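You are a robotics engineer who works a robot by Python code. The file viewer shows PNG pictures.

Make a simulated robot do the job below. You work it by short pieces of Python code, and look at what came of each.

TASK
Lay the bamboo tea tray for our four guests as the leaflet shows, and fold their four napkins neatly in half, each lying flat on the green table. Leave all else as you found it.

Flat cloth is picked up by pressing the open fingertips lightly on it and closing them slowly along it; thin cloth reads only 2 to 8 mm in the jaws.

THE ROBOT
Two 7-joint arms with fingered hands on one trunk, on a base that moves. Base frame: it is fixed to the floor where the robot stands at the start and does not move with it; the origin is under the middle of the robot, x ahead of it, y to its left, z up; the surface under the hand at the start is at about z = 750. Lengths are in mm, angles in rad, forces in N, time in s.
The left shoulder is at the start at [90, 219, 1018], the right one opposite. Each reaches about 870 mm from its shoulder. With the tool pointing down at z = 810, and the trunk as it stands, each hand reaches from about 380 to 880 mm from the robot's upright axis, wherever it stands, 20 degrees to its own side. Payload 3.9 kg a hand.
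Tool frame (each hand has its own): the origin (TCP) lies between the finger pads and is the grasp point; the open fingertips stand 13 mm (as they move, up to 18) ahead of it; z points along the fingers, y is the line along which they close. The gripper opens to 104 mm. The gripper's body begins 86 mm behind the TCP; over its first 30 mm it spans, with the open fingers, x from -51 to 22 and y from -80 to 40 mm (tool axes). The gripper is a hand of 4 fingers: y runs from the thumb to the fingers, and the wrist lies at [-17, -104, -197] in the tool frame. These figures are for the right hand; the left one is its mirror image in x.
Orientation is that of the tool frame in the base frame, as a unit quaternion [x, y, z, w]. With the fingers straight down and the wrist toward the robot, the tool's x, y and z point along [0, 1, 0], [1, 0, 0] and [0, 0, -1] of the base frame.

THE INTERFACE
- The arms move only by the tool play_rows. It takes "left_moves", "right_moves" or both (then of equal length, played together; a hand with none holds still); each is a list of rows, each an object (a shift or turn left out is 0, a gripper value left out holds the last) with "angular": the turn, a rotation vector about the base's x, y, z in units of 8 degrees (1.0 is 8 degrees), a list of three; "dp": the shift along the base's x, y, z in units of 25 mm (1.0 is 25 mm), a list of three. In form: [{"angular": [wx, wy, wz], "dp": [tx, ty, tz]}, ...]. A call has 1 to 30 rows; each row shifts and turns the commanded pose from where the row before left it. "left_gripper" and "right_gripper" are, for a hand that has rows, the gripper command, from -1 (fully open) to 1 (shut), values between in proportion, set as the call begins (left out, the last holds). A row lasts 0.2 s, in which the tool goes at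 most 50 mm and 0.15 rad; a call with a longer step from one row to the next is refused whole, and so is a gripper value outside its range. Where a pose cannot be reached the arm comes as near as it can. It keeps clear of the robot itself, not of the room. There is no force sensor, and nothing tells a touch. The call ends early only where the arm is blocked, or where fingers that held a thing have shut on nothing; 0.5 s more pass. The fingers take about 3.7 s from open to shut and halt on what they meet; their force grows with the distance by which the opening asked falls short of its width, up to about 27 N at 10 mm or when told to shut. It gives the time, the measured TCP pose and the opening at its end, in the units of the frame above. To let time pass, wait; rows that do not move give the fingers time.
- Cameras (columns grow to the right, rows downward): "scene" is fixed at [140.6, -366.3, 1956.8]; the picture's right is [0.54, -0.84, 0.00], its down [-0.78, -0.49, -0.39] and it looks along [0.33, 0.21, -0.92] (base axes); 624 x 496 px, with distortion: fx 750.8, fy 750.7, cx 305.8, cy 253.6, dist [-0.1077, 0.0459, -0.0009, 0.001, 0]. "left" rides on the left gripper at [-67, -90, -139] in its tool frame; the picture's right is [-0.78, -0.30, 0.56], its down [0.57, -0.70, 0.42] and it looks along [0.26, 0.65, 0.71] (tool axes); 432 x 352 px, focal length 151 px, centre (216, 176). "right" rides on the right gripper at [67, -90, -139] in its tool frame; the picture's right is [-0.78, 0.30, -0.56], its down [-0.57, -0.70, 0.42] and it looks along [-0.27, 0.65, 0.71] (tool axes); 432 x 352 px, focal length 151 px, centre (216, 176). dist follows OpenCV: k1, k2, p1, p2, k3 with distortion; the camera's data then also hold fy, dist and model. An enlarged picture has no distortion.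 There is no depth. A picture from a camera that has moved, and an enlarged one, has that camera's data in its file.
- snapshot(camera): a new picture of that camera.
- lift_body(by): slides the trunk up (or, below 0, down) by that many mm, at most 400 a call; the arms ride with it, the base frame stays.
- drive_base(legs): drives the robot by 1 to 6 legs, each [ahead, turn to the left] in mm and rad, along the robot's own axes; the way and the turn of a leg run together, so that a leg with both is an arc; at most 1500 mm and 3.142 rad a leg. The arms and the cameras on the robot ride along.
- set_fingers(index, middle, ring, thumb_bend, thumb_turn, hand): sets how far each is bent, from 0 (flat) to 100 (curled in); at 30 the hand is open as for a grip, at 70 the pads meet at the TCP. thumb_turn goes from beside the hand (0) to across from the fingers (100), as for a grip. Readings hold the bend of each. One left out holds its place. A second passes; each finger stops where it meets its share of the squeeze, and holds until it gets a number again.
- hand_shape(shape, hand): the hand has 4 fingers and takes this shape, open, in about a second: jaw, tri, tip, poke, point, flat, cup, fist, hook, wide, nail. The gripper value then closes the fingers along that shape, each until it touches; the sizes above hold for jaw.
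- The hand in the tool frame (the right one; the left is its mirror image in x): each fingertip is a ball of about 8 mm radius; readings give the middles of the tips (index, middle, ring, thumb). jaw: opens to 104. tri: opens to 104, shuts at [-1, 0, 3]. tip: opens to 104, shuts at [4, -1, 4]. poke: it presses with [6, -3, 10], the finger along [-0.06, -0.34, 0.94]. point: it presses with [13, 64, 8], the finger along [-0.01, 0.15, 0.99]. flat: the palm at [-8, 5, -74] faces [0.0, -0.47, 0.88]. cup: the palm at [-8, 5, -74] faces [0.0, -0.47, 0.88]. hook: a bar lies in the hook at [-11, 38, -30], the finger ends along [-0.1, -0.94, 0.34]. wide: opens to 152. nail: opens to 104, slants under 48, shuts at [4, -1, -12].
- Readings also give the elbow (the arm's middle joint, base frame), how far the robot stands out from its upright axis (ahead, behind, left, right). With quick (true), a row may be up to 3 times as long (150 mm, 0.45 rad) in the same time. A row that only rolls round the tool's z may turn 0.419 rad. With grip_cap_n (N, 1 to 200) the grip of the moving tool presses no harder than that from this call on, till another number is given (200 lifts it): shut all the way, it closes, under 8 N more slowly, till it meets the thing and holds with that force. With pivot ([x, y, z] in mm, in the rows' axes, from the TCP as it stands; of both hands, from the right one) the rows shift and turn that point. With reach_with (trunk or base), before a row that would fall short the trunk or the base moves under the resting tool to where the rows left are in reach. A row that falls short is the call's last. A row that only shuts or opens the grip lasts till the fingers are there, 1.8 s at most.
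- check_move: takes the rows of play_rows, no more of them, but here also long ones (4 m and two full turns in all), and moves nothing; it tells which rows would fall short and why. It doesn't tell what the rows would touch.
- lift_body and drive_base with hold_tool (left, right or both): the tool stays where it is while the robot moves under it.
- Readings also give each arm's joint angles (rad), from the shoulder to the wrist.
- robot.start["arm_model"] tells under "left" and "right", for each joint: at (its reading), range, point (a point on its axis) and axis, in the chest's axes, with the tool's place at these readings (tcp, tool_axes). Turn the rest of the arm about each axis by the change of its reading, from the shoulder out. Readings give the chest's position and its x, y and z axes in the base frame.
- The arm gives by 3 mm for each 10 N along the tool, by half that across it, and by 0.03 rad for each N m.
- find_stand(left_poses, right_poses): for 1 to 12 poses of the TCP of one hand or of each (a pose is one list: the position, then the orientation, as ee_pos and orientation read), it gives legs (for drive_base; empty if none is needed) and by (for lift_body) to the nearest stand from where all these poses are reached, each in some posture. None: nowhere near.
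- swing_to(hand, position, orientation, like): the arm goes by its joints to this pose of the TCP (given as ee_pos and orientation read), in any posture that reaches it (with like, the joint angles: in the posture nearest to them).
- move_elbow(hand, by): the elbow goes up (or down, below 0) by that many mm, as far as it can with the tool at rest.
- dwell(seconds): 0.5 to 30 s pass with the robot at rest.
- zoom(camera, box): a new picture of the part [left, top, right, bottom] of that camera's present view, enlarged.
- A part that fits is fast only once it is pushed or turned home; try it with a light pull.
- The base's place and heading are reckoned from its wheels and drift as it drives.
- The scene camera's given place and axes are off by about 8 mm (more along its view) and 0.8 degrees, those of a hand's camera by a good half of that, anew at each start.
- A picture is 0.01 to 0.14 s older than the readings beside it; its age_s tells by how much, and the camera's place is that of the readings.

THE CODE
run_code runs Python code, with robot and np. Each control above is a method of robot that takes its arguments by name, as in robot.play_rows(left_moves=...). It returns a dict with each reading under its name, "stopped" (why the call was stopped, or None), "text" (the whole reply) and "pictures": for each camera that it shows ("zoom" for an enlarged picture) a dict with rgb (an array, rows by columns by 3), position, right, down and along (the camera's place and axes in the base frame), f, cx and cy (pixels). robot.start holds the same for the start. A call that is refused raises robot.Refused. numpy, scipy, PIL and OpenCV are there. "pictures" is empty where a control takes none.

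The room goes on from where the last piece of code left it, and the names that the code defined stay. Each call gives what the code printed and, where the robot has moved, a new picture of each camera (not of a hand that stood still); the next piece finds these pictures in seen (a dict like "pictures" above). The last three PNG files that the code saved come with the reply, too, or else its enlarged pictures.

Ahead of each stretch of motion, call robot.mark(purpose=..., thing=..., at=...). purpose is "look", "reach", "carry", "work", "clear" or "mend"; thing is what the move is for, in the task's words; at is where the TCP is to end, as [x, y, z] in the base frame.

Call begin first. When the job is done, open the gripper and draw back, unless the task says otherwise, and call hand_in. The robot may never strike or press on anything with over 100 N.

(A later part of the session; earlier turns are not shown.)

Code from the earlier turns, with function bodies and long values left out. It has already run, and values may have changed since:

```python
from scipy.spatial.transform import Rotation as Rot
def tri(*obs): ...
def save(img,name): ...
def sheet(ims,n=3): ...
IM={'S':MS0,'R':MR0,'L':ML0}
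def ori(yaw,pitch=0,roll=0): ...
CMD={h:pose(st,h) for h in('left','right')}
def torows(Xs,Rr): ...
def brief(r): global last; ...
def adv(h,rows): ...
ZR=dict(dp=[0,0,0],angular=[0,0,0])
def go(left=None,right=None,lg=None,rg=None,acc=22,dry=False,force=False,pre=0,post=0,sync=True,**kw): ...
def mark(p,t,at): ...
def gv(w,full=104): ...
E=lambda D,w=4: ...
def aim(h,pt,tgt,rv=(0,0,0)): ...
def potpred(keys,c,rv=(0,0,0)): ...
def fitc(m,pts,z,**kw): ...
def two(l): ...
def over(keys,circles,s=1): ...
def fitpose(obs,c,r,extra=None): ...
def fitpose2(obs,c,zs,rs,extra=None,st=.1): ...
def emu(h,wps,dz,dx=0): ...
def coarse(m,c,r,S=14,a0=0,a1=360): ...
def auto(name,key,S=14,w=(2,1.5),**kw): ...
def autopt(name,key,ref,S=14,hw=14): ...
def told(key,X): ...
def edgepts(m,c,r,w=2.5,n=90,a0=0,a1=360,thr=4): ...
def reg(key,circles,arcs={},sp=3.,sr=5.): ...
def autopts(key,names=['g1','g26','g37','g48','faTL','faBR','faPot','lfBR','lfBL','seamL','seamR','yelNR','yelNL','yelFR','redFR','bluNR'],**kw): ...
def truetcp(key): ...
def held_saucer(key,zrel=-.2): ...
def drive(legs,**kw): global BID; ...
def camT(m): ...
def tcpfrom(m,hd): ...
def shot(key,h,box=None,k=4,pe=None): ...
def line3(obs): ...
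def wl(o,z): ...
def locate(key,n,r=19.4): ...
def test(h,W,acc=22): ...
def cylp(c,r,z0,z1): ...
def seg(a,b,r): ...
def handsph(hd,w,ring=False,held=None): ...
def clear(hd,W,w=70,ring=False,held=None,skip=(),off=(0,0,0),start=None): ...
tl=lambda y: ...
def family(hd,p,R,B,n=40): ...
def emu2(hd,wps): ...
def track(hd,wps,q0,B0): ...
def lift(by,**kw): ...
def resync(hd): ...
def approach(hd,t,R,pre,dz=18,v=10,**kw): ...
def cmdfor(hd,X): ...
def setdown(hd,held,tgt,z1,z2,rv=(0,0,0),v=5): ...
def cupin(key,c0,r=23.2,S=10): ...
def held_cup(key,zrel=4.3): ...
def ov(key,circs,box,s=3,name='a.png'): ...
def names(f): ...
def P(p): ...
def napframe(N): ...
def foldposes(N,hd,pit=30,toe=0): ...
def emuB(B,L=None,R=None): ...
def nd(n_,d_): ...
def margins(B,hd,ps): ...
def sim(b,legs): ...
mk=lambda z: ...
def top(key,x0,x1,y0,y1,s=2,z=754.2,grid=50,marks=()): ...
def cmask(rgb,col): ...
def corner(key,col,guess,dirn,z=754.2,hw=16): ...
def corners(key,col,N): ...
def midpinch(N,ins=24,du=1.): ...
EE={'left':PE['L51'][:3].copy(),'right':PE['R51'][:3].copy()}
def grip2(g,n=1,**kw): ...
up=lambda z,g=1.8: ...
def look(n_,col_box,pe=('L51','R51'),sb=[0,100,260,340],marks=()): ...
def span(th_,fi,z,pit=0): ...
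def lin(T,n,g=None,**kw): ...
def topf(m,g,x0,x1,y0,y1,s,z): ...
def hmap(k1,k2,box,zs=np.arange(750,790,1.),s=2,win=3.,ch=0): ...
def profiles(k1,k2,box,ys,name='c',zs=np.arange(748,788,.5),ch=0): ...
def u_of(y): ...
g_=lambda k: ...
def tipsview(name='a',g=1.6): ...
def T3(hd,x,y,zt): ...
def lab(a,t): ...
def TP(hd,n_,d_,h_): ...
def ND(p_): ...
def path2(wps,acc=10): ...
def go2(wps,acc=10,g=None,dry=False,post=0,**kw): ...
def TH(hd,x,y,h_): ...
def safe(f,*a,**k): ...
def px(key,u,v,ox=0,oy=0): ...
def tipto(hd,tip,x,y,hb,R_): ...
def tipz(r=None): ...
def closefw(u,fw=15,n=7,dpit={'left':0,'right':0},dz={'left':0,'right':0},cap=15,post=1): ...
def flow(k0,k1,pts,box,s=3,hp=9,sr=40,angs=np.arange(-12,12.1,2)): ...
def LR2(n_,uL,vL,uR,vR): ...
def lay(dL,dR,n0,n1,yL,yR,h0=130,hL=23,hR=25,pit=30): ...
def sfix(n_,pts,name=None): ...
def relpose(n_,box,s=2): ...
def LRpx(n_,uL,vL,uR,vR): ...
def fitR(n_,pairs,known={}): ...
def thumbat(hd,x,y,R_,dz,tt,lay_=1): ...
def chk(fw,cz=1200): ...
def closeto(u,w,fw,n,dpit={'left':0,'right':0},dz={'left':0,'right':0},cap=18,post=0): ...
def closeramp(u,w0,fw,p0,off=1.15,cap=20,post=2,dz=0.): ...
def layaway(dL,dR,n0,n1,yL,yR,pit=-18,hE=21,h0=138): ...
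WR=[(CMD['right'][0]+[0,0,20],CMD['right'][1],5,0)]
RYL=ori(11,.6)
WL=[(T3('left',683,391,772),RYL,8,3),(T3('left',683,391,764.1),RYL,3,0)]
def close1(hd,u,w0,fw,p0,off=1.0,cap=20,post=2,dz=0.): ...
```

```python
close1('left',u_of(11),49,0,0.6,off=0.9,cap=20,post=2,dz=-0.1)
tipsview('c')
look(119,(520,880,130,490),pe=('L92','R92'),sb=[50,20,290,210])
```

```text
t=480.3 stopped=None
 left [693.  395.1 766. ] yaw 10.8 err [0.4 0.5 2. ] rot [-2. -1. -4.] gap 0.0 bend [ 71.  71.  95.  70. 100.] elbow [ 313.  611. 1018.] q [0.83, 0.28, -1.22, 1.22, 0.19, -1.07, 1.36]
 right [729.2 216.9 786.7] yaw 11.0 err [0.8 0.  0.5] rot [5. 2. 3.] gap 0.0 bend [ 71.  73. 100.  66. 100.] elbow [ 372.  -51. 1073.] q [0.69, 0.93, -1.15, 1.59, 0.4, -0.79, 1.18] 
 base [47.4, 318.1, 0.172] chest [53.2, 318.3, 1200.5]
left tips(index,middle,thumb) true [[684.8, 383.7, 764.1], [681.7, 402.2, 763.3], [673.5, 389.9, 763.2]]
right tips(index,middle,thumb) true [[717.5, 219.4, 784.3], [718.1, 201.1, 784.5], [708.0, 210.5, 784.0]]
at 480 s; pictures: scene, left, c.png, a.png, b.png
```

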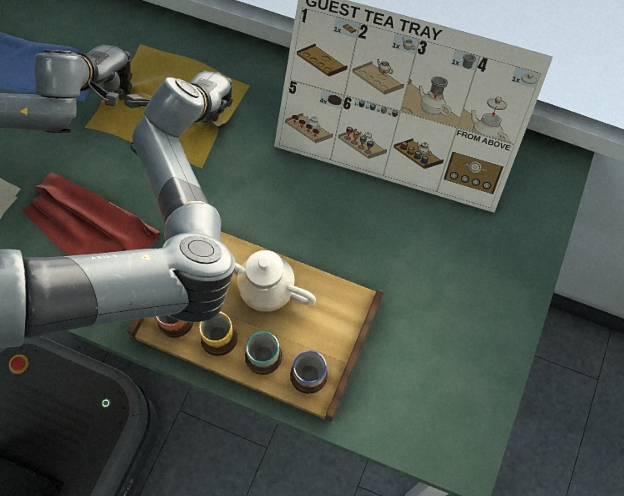

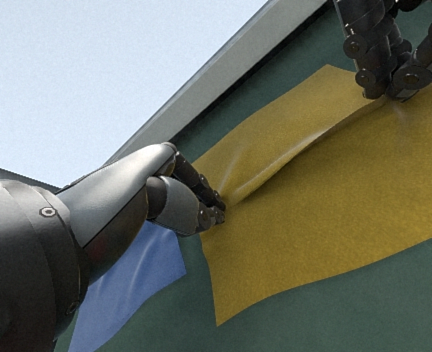

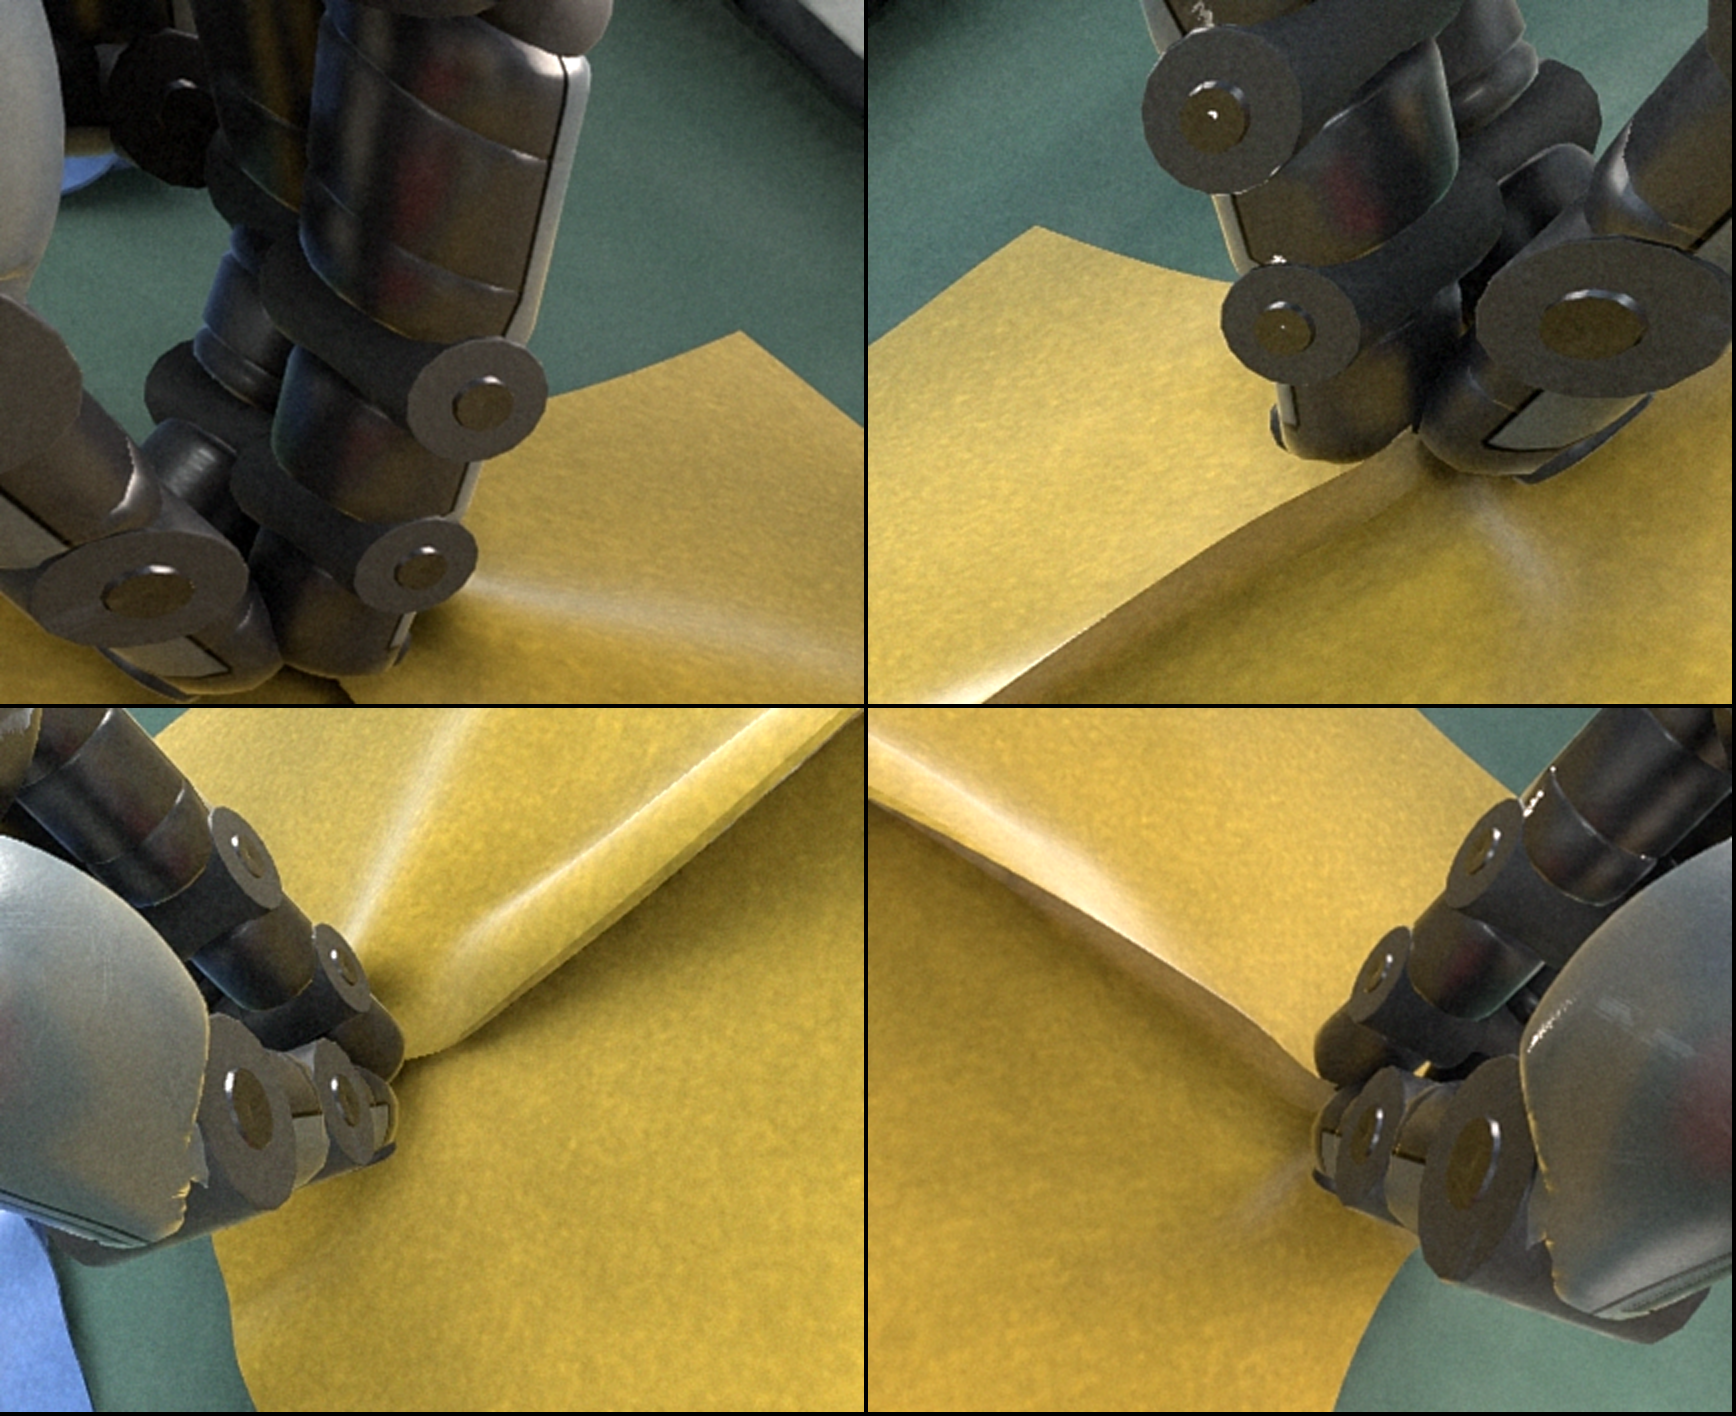

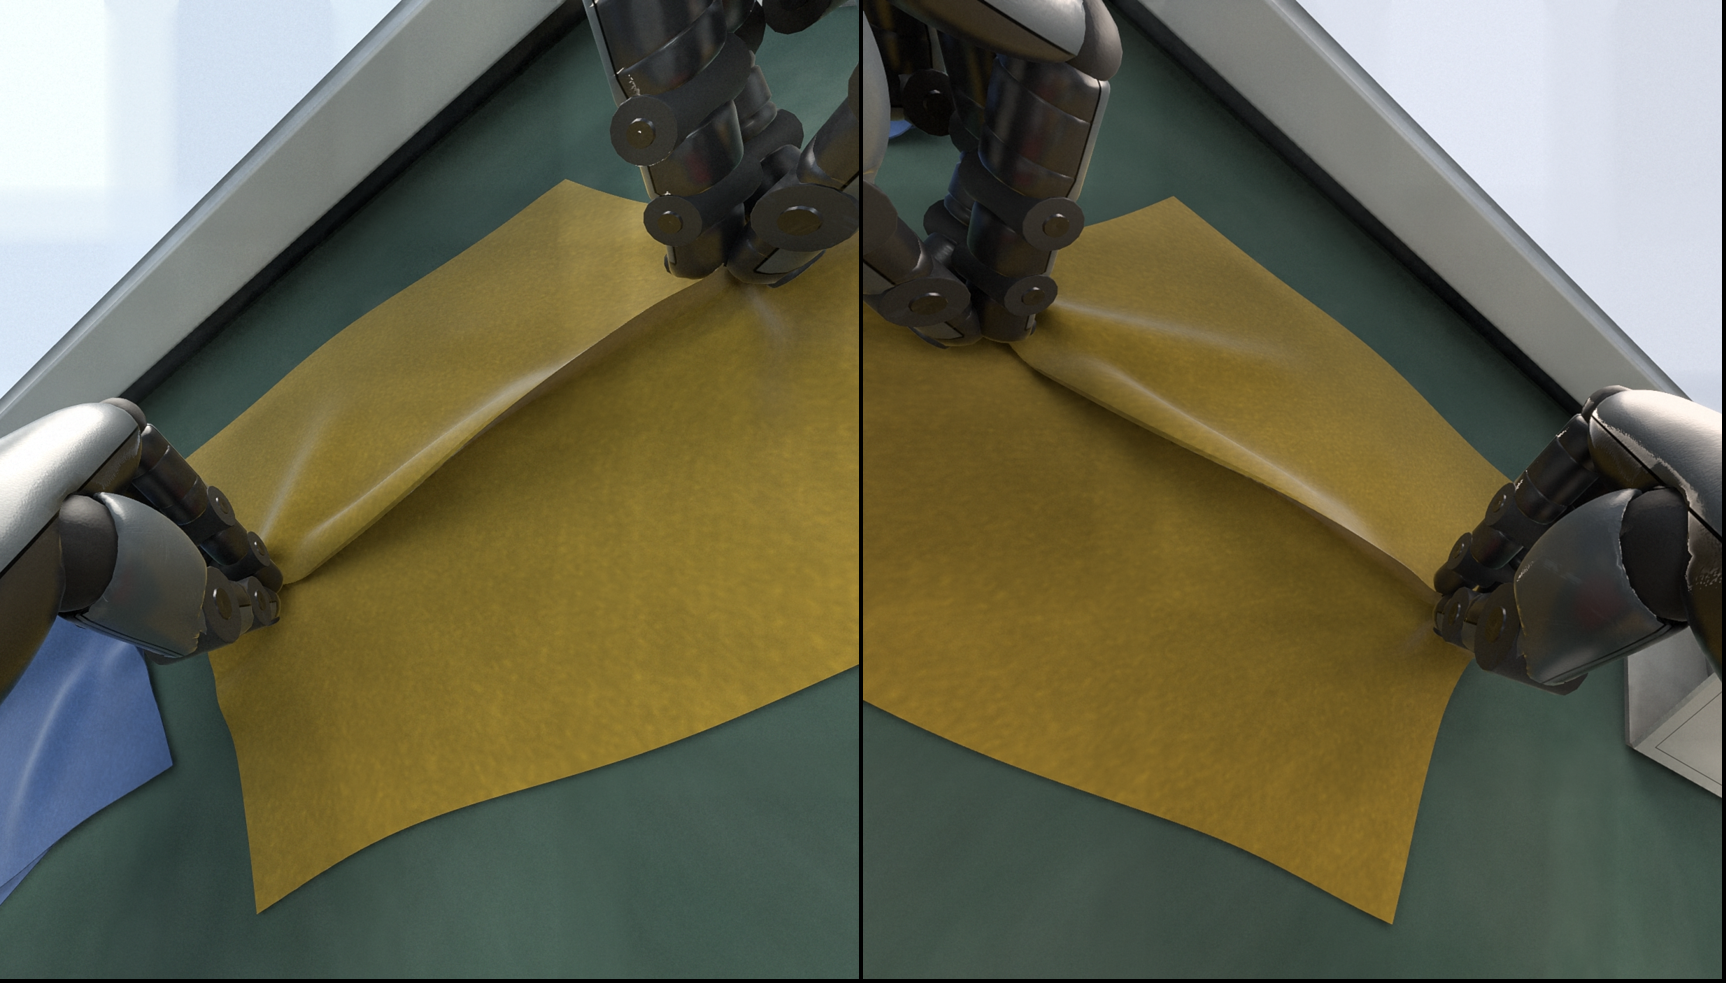

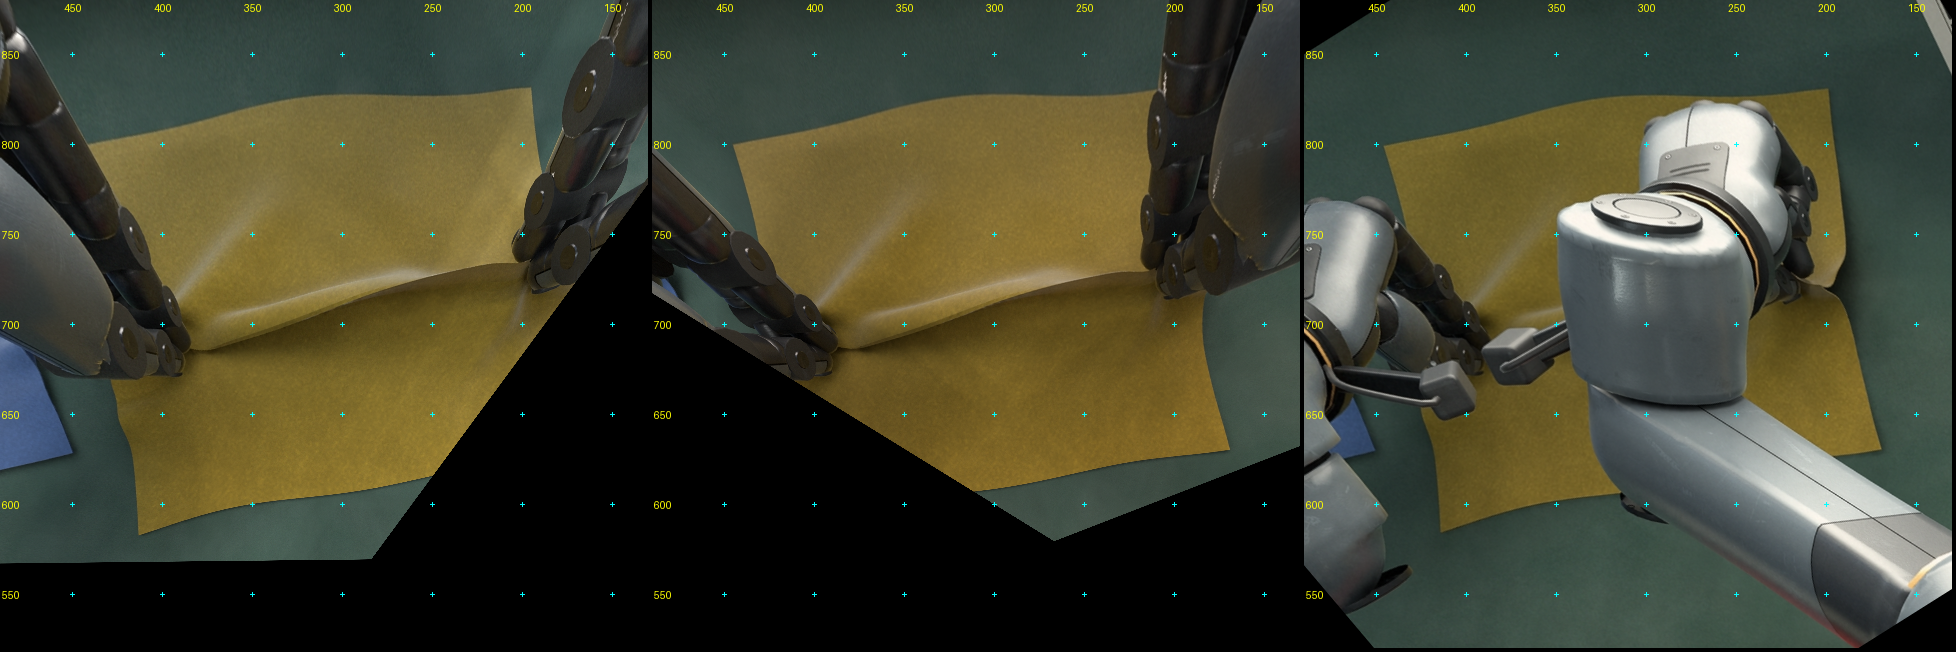

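```python
mark('work','yellow napkin',(CMD['left'][0]+[0,0,22]).tolist())
safe(lin,{'left':(CMD['left'][0]+[0,0,22],None)},4)
tipsview('c')
look(120,(520,880,130,490),pe=('L92','R92'),sb=[50,20,290,210])
```

```text
t=481.7 stopped=None
 left [693.2 395.2 784.9] yaw 10.8 err [ 0.6  0.6 -1.1] rot [-4. -2. -4.] gap 0.0 bend [ 71.  71. 100.  70. 100.] elbow [ 315.  617. 1022.] q [0.84, 0.3, -1.19, 1.27, 0.21, -1.12, 1.34]
 right [729.7 216.8 786.4] yaw 11.0 err [ 1.3 -0.1  0.2] rot [5. 5. 3.] gap 0.0 bend [ 71.  73. 100.  66. 100.] elbow [ 372.  -51. 1073.] q [0.69, 0.93, -1.15, 1.59, 0.4, -0.79, 1.18] 
 base [47.4, 318.1, 0.172] chest [53.7, 318.5, 1200.6]
left [[-7.9, -0.3, 3.6], [10.8, 0.1, 4.4], [29.5, -5.3, -63.7], [-0.2, -9.4, 3.1]]
at 490 s; pictures: scene, left, c.png, a.png, b.png
```

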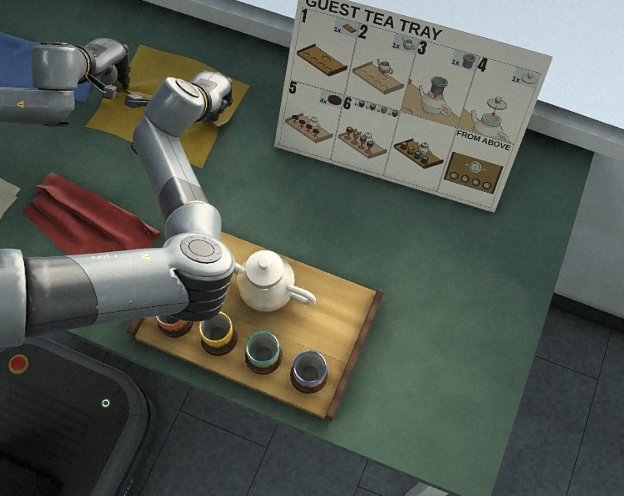

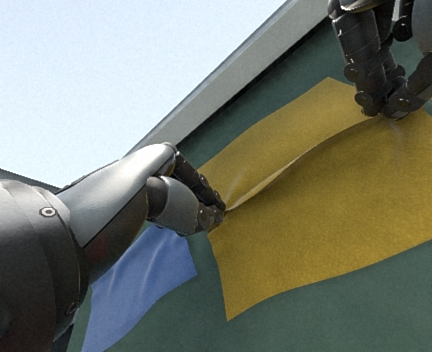

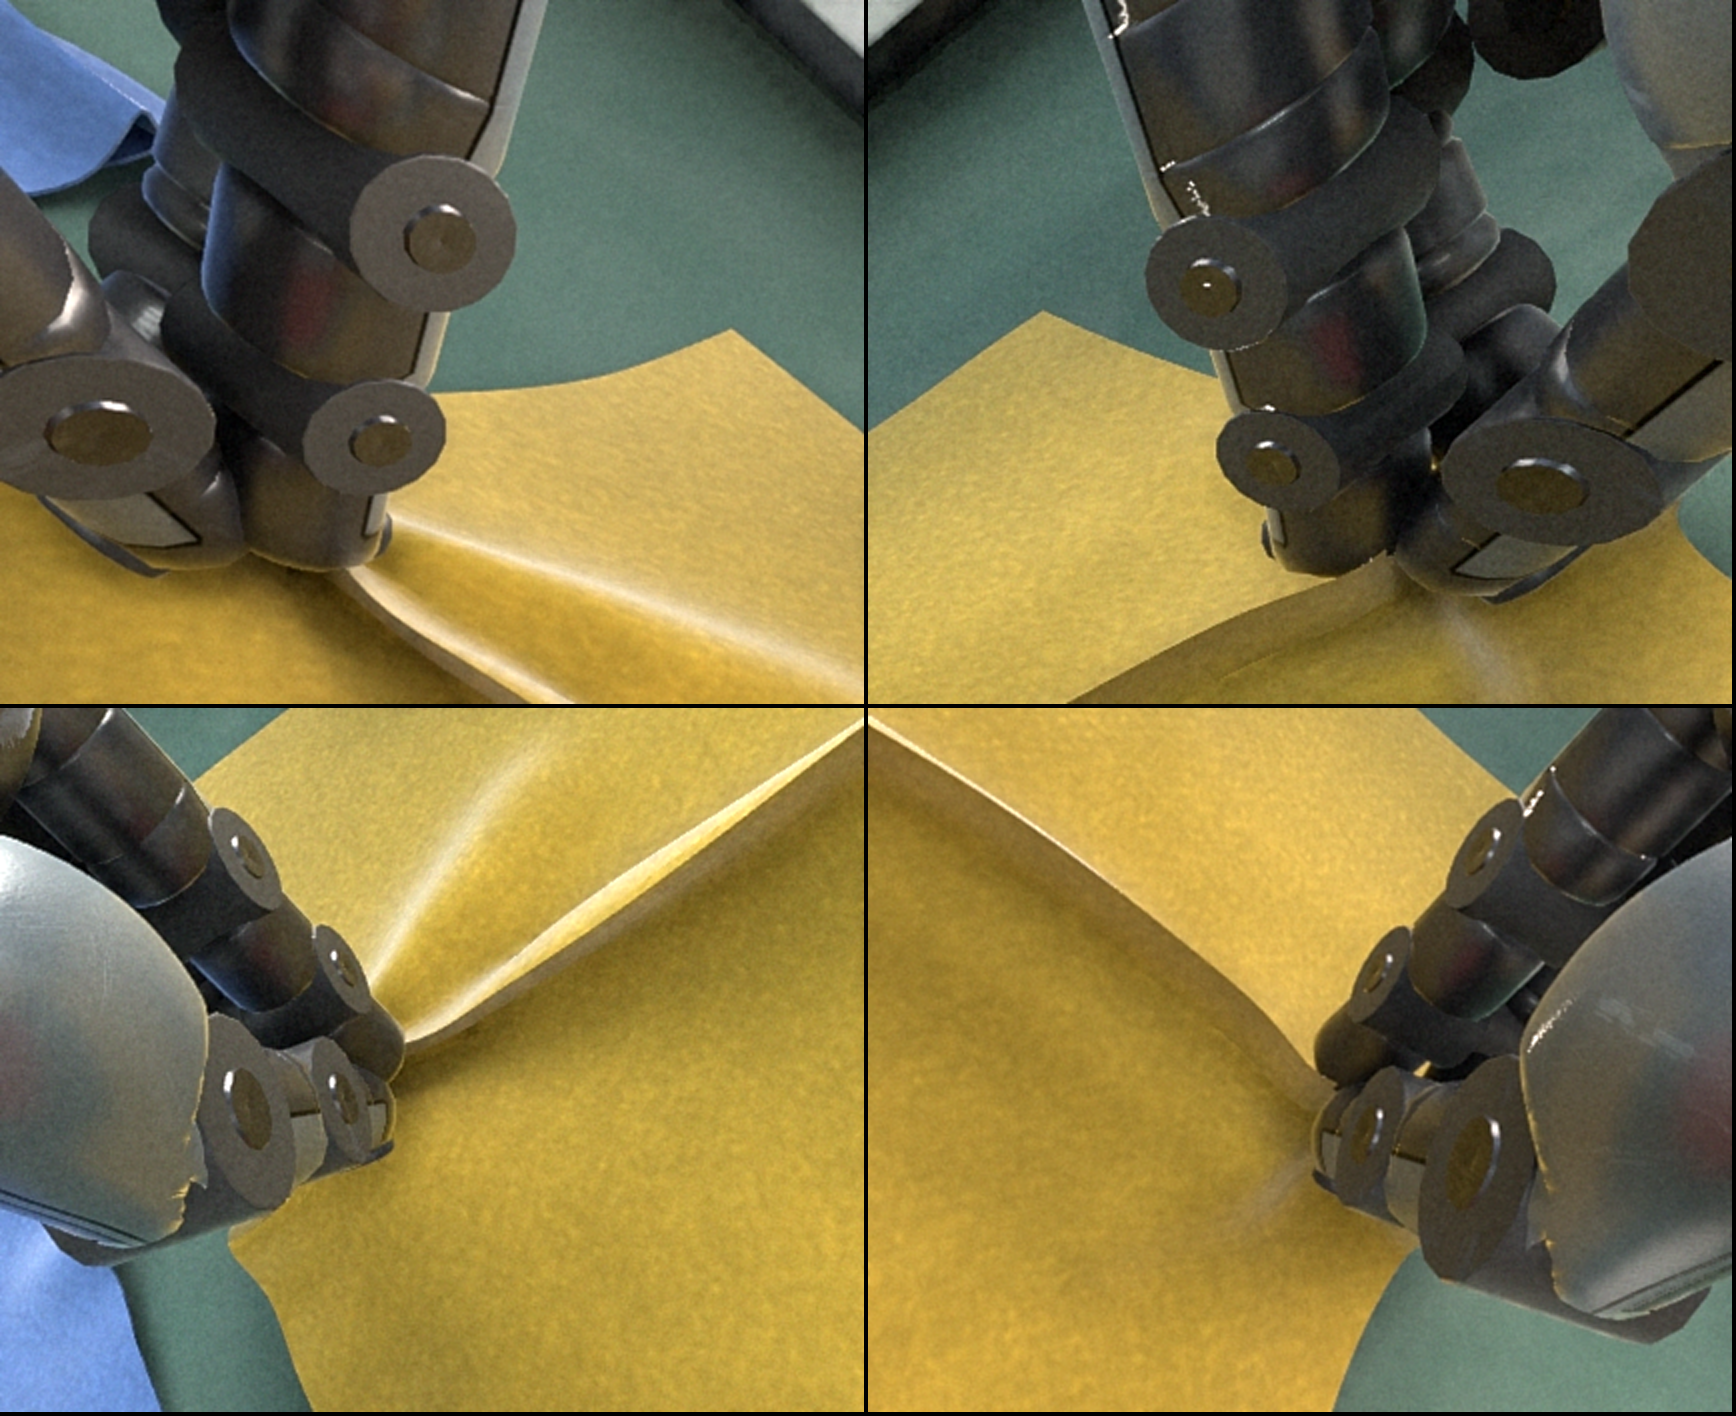

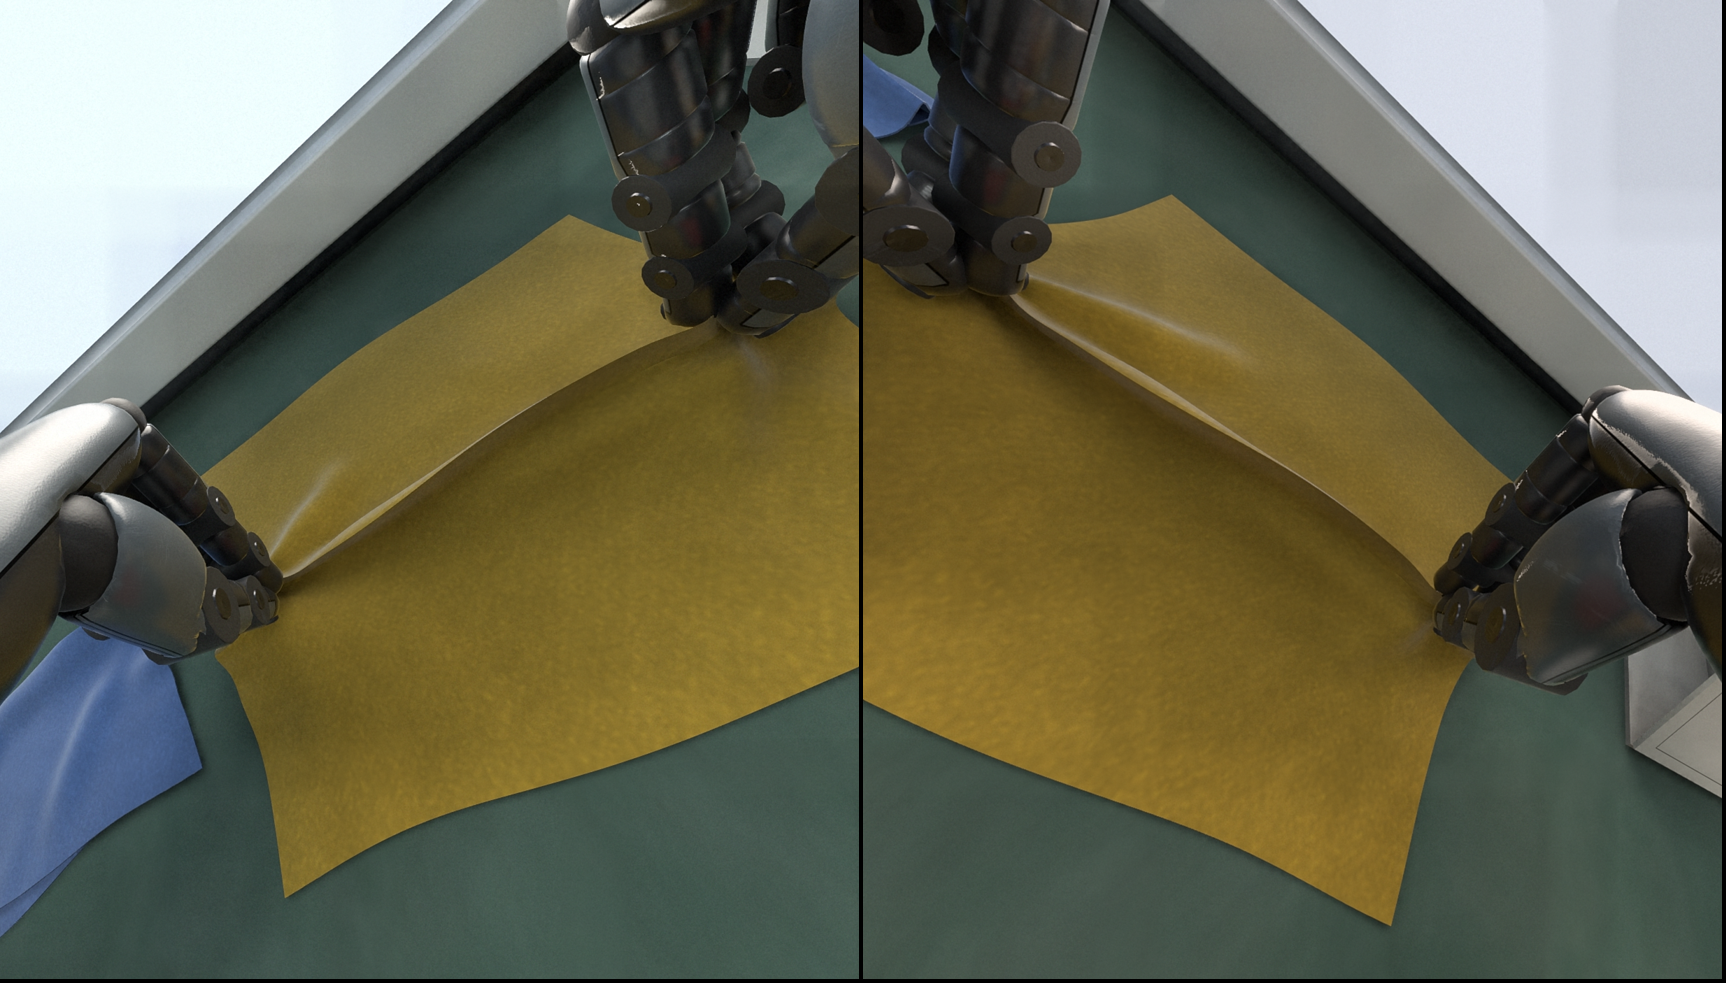

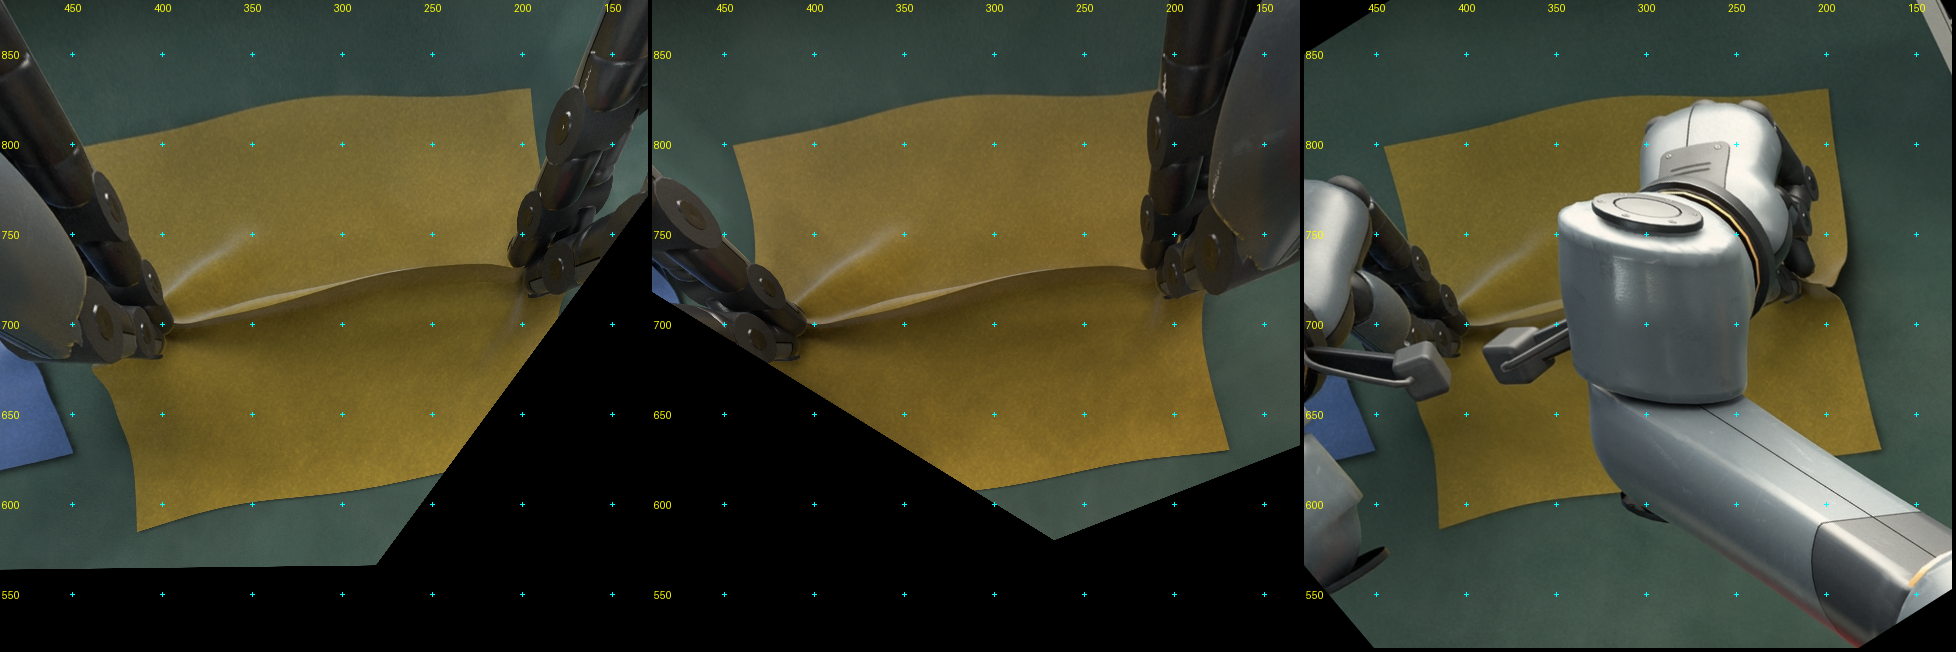

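```python
nL,dL=ND(CMD['left'][0]+EE['left']);nR,dR=ND(CMD['right'][0]+EE['right']);print(nL,dL,nR,dR)
mark('work','yellow napkin',TP('right',nR-3,dR,72).tolist())
safe(go2,[(TP('left',nL,dL,72),ori(11,2),TP('right',nR-2,dR,72),ori(11,2),12,0)])
look(121,(520,880,130,490),pe=('L92','R92'),sb=[50,20,290,210])
```

```text
739.1954229493 270.11132277415834 745.0297522642461 88.52134342109834
4 rows; hand distance 181.6..181.7 
t=491.0 stopped=None
 left [693.2 395.8 823.6] yaw 10.8 err [ 0.6  1.2 -0.9] rot [-2. -4. -4.] gap 0.0 bend [ 71.  71.  99.  71. 100.] elbow [ 322.  626. 1035.] q [0.87, 0.34, -1.15, 1.37, 0.28, -1.21, 1.3]
 right [727.1 217.  825.2] yaw 10.9 err [ 0.7  0.4 -0.5] rot [ 3. -2. -2.] gap 0.0 bend [ 71.  73. 100.  66. 100.] elbow [ 377.  -61. 1093.] q [0.74, 0.99, -1.12, 1.69, 0.51, -0.87, 1.13] 
 base [47.4, 318.1, 0.172] chest [53.6, 318.4, 1200.8]
at 491 s; pictures: scene, right, left, a.png, b.png
```

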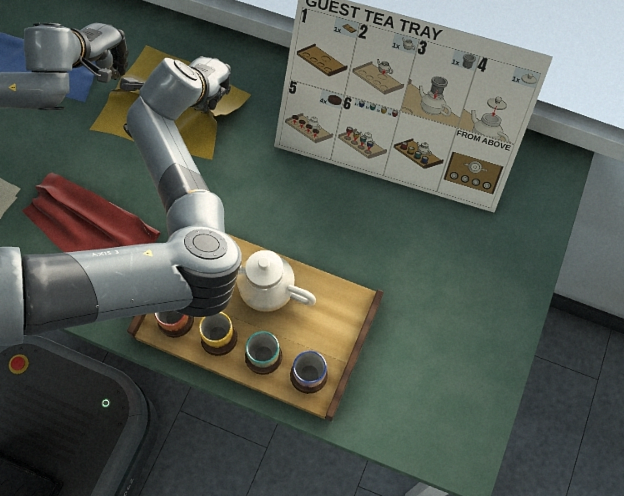

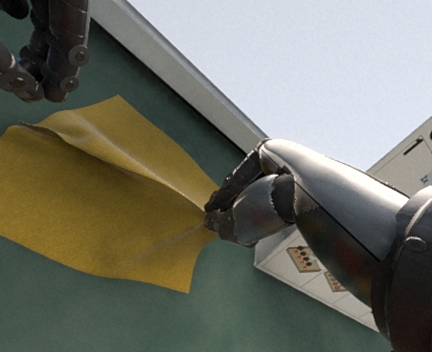

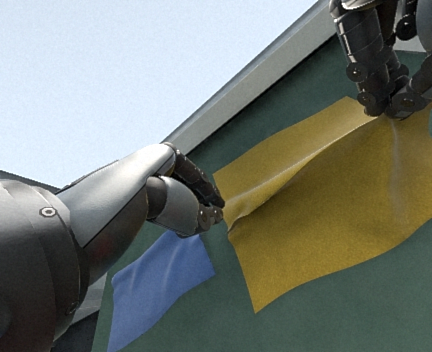

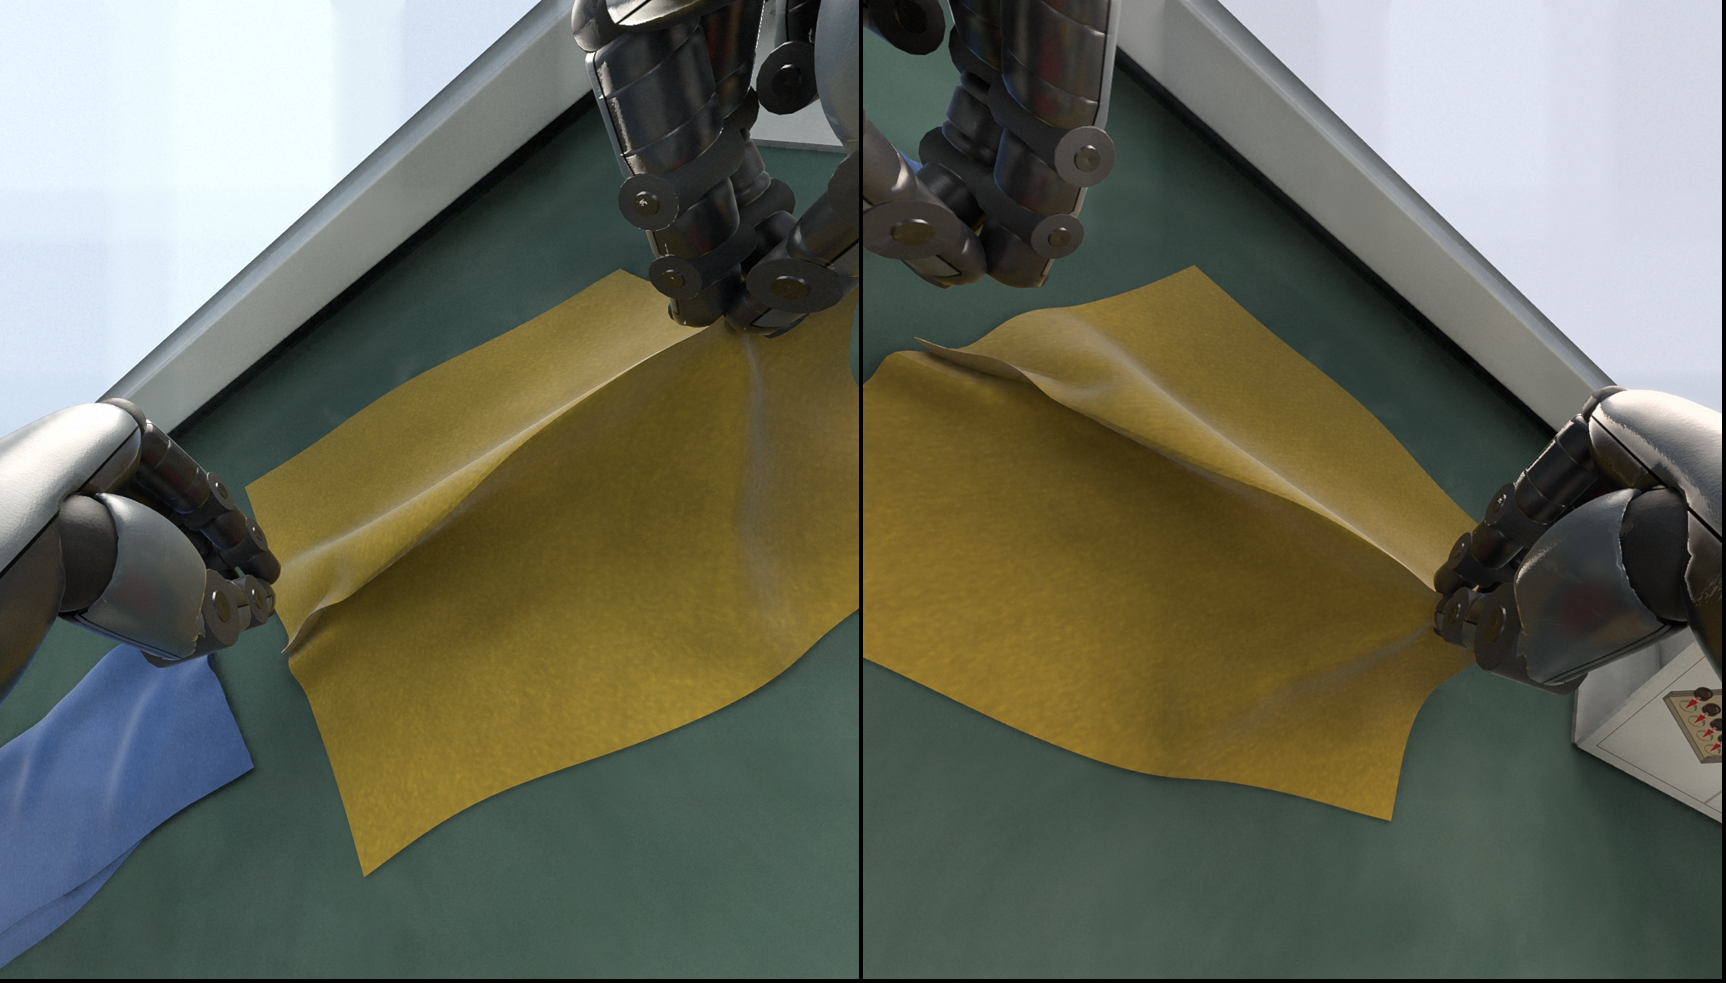

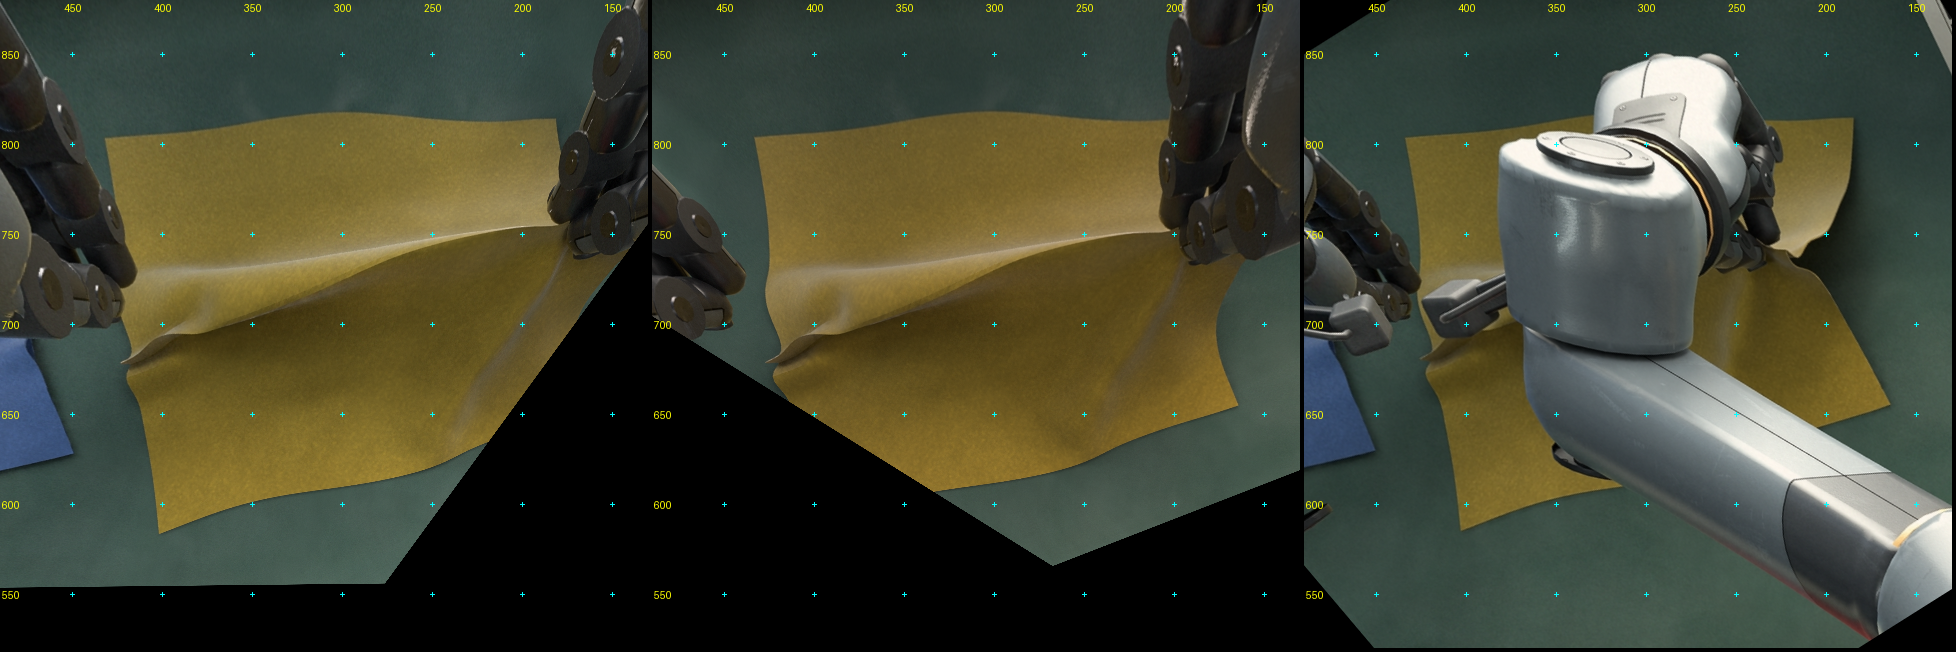

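```python
print(tri((IM['L121'],500+283/.7,654/.7),(IM['R121'],(916-863)/.7,338/.7)))
profiles('L121','R121',(620,780,280,440),[405,395,385,375,360,345,330,300],'c',zs=np.arange(750,810,.5),ch=0)
save(sheet([up(P(robot.zoom(camera='right',box=[0,85,130,191])),1.8),up(P(robot.zoom(camera='left',box=[205,160,325,258])),1.8)],2),'a')
```

```text
(array([671.7, 407.4, 787.4]), [1.1, 1.1])
at 491 s; pictures: c.png, a.png
```

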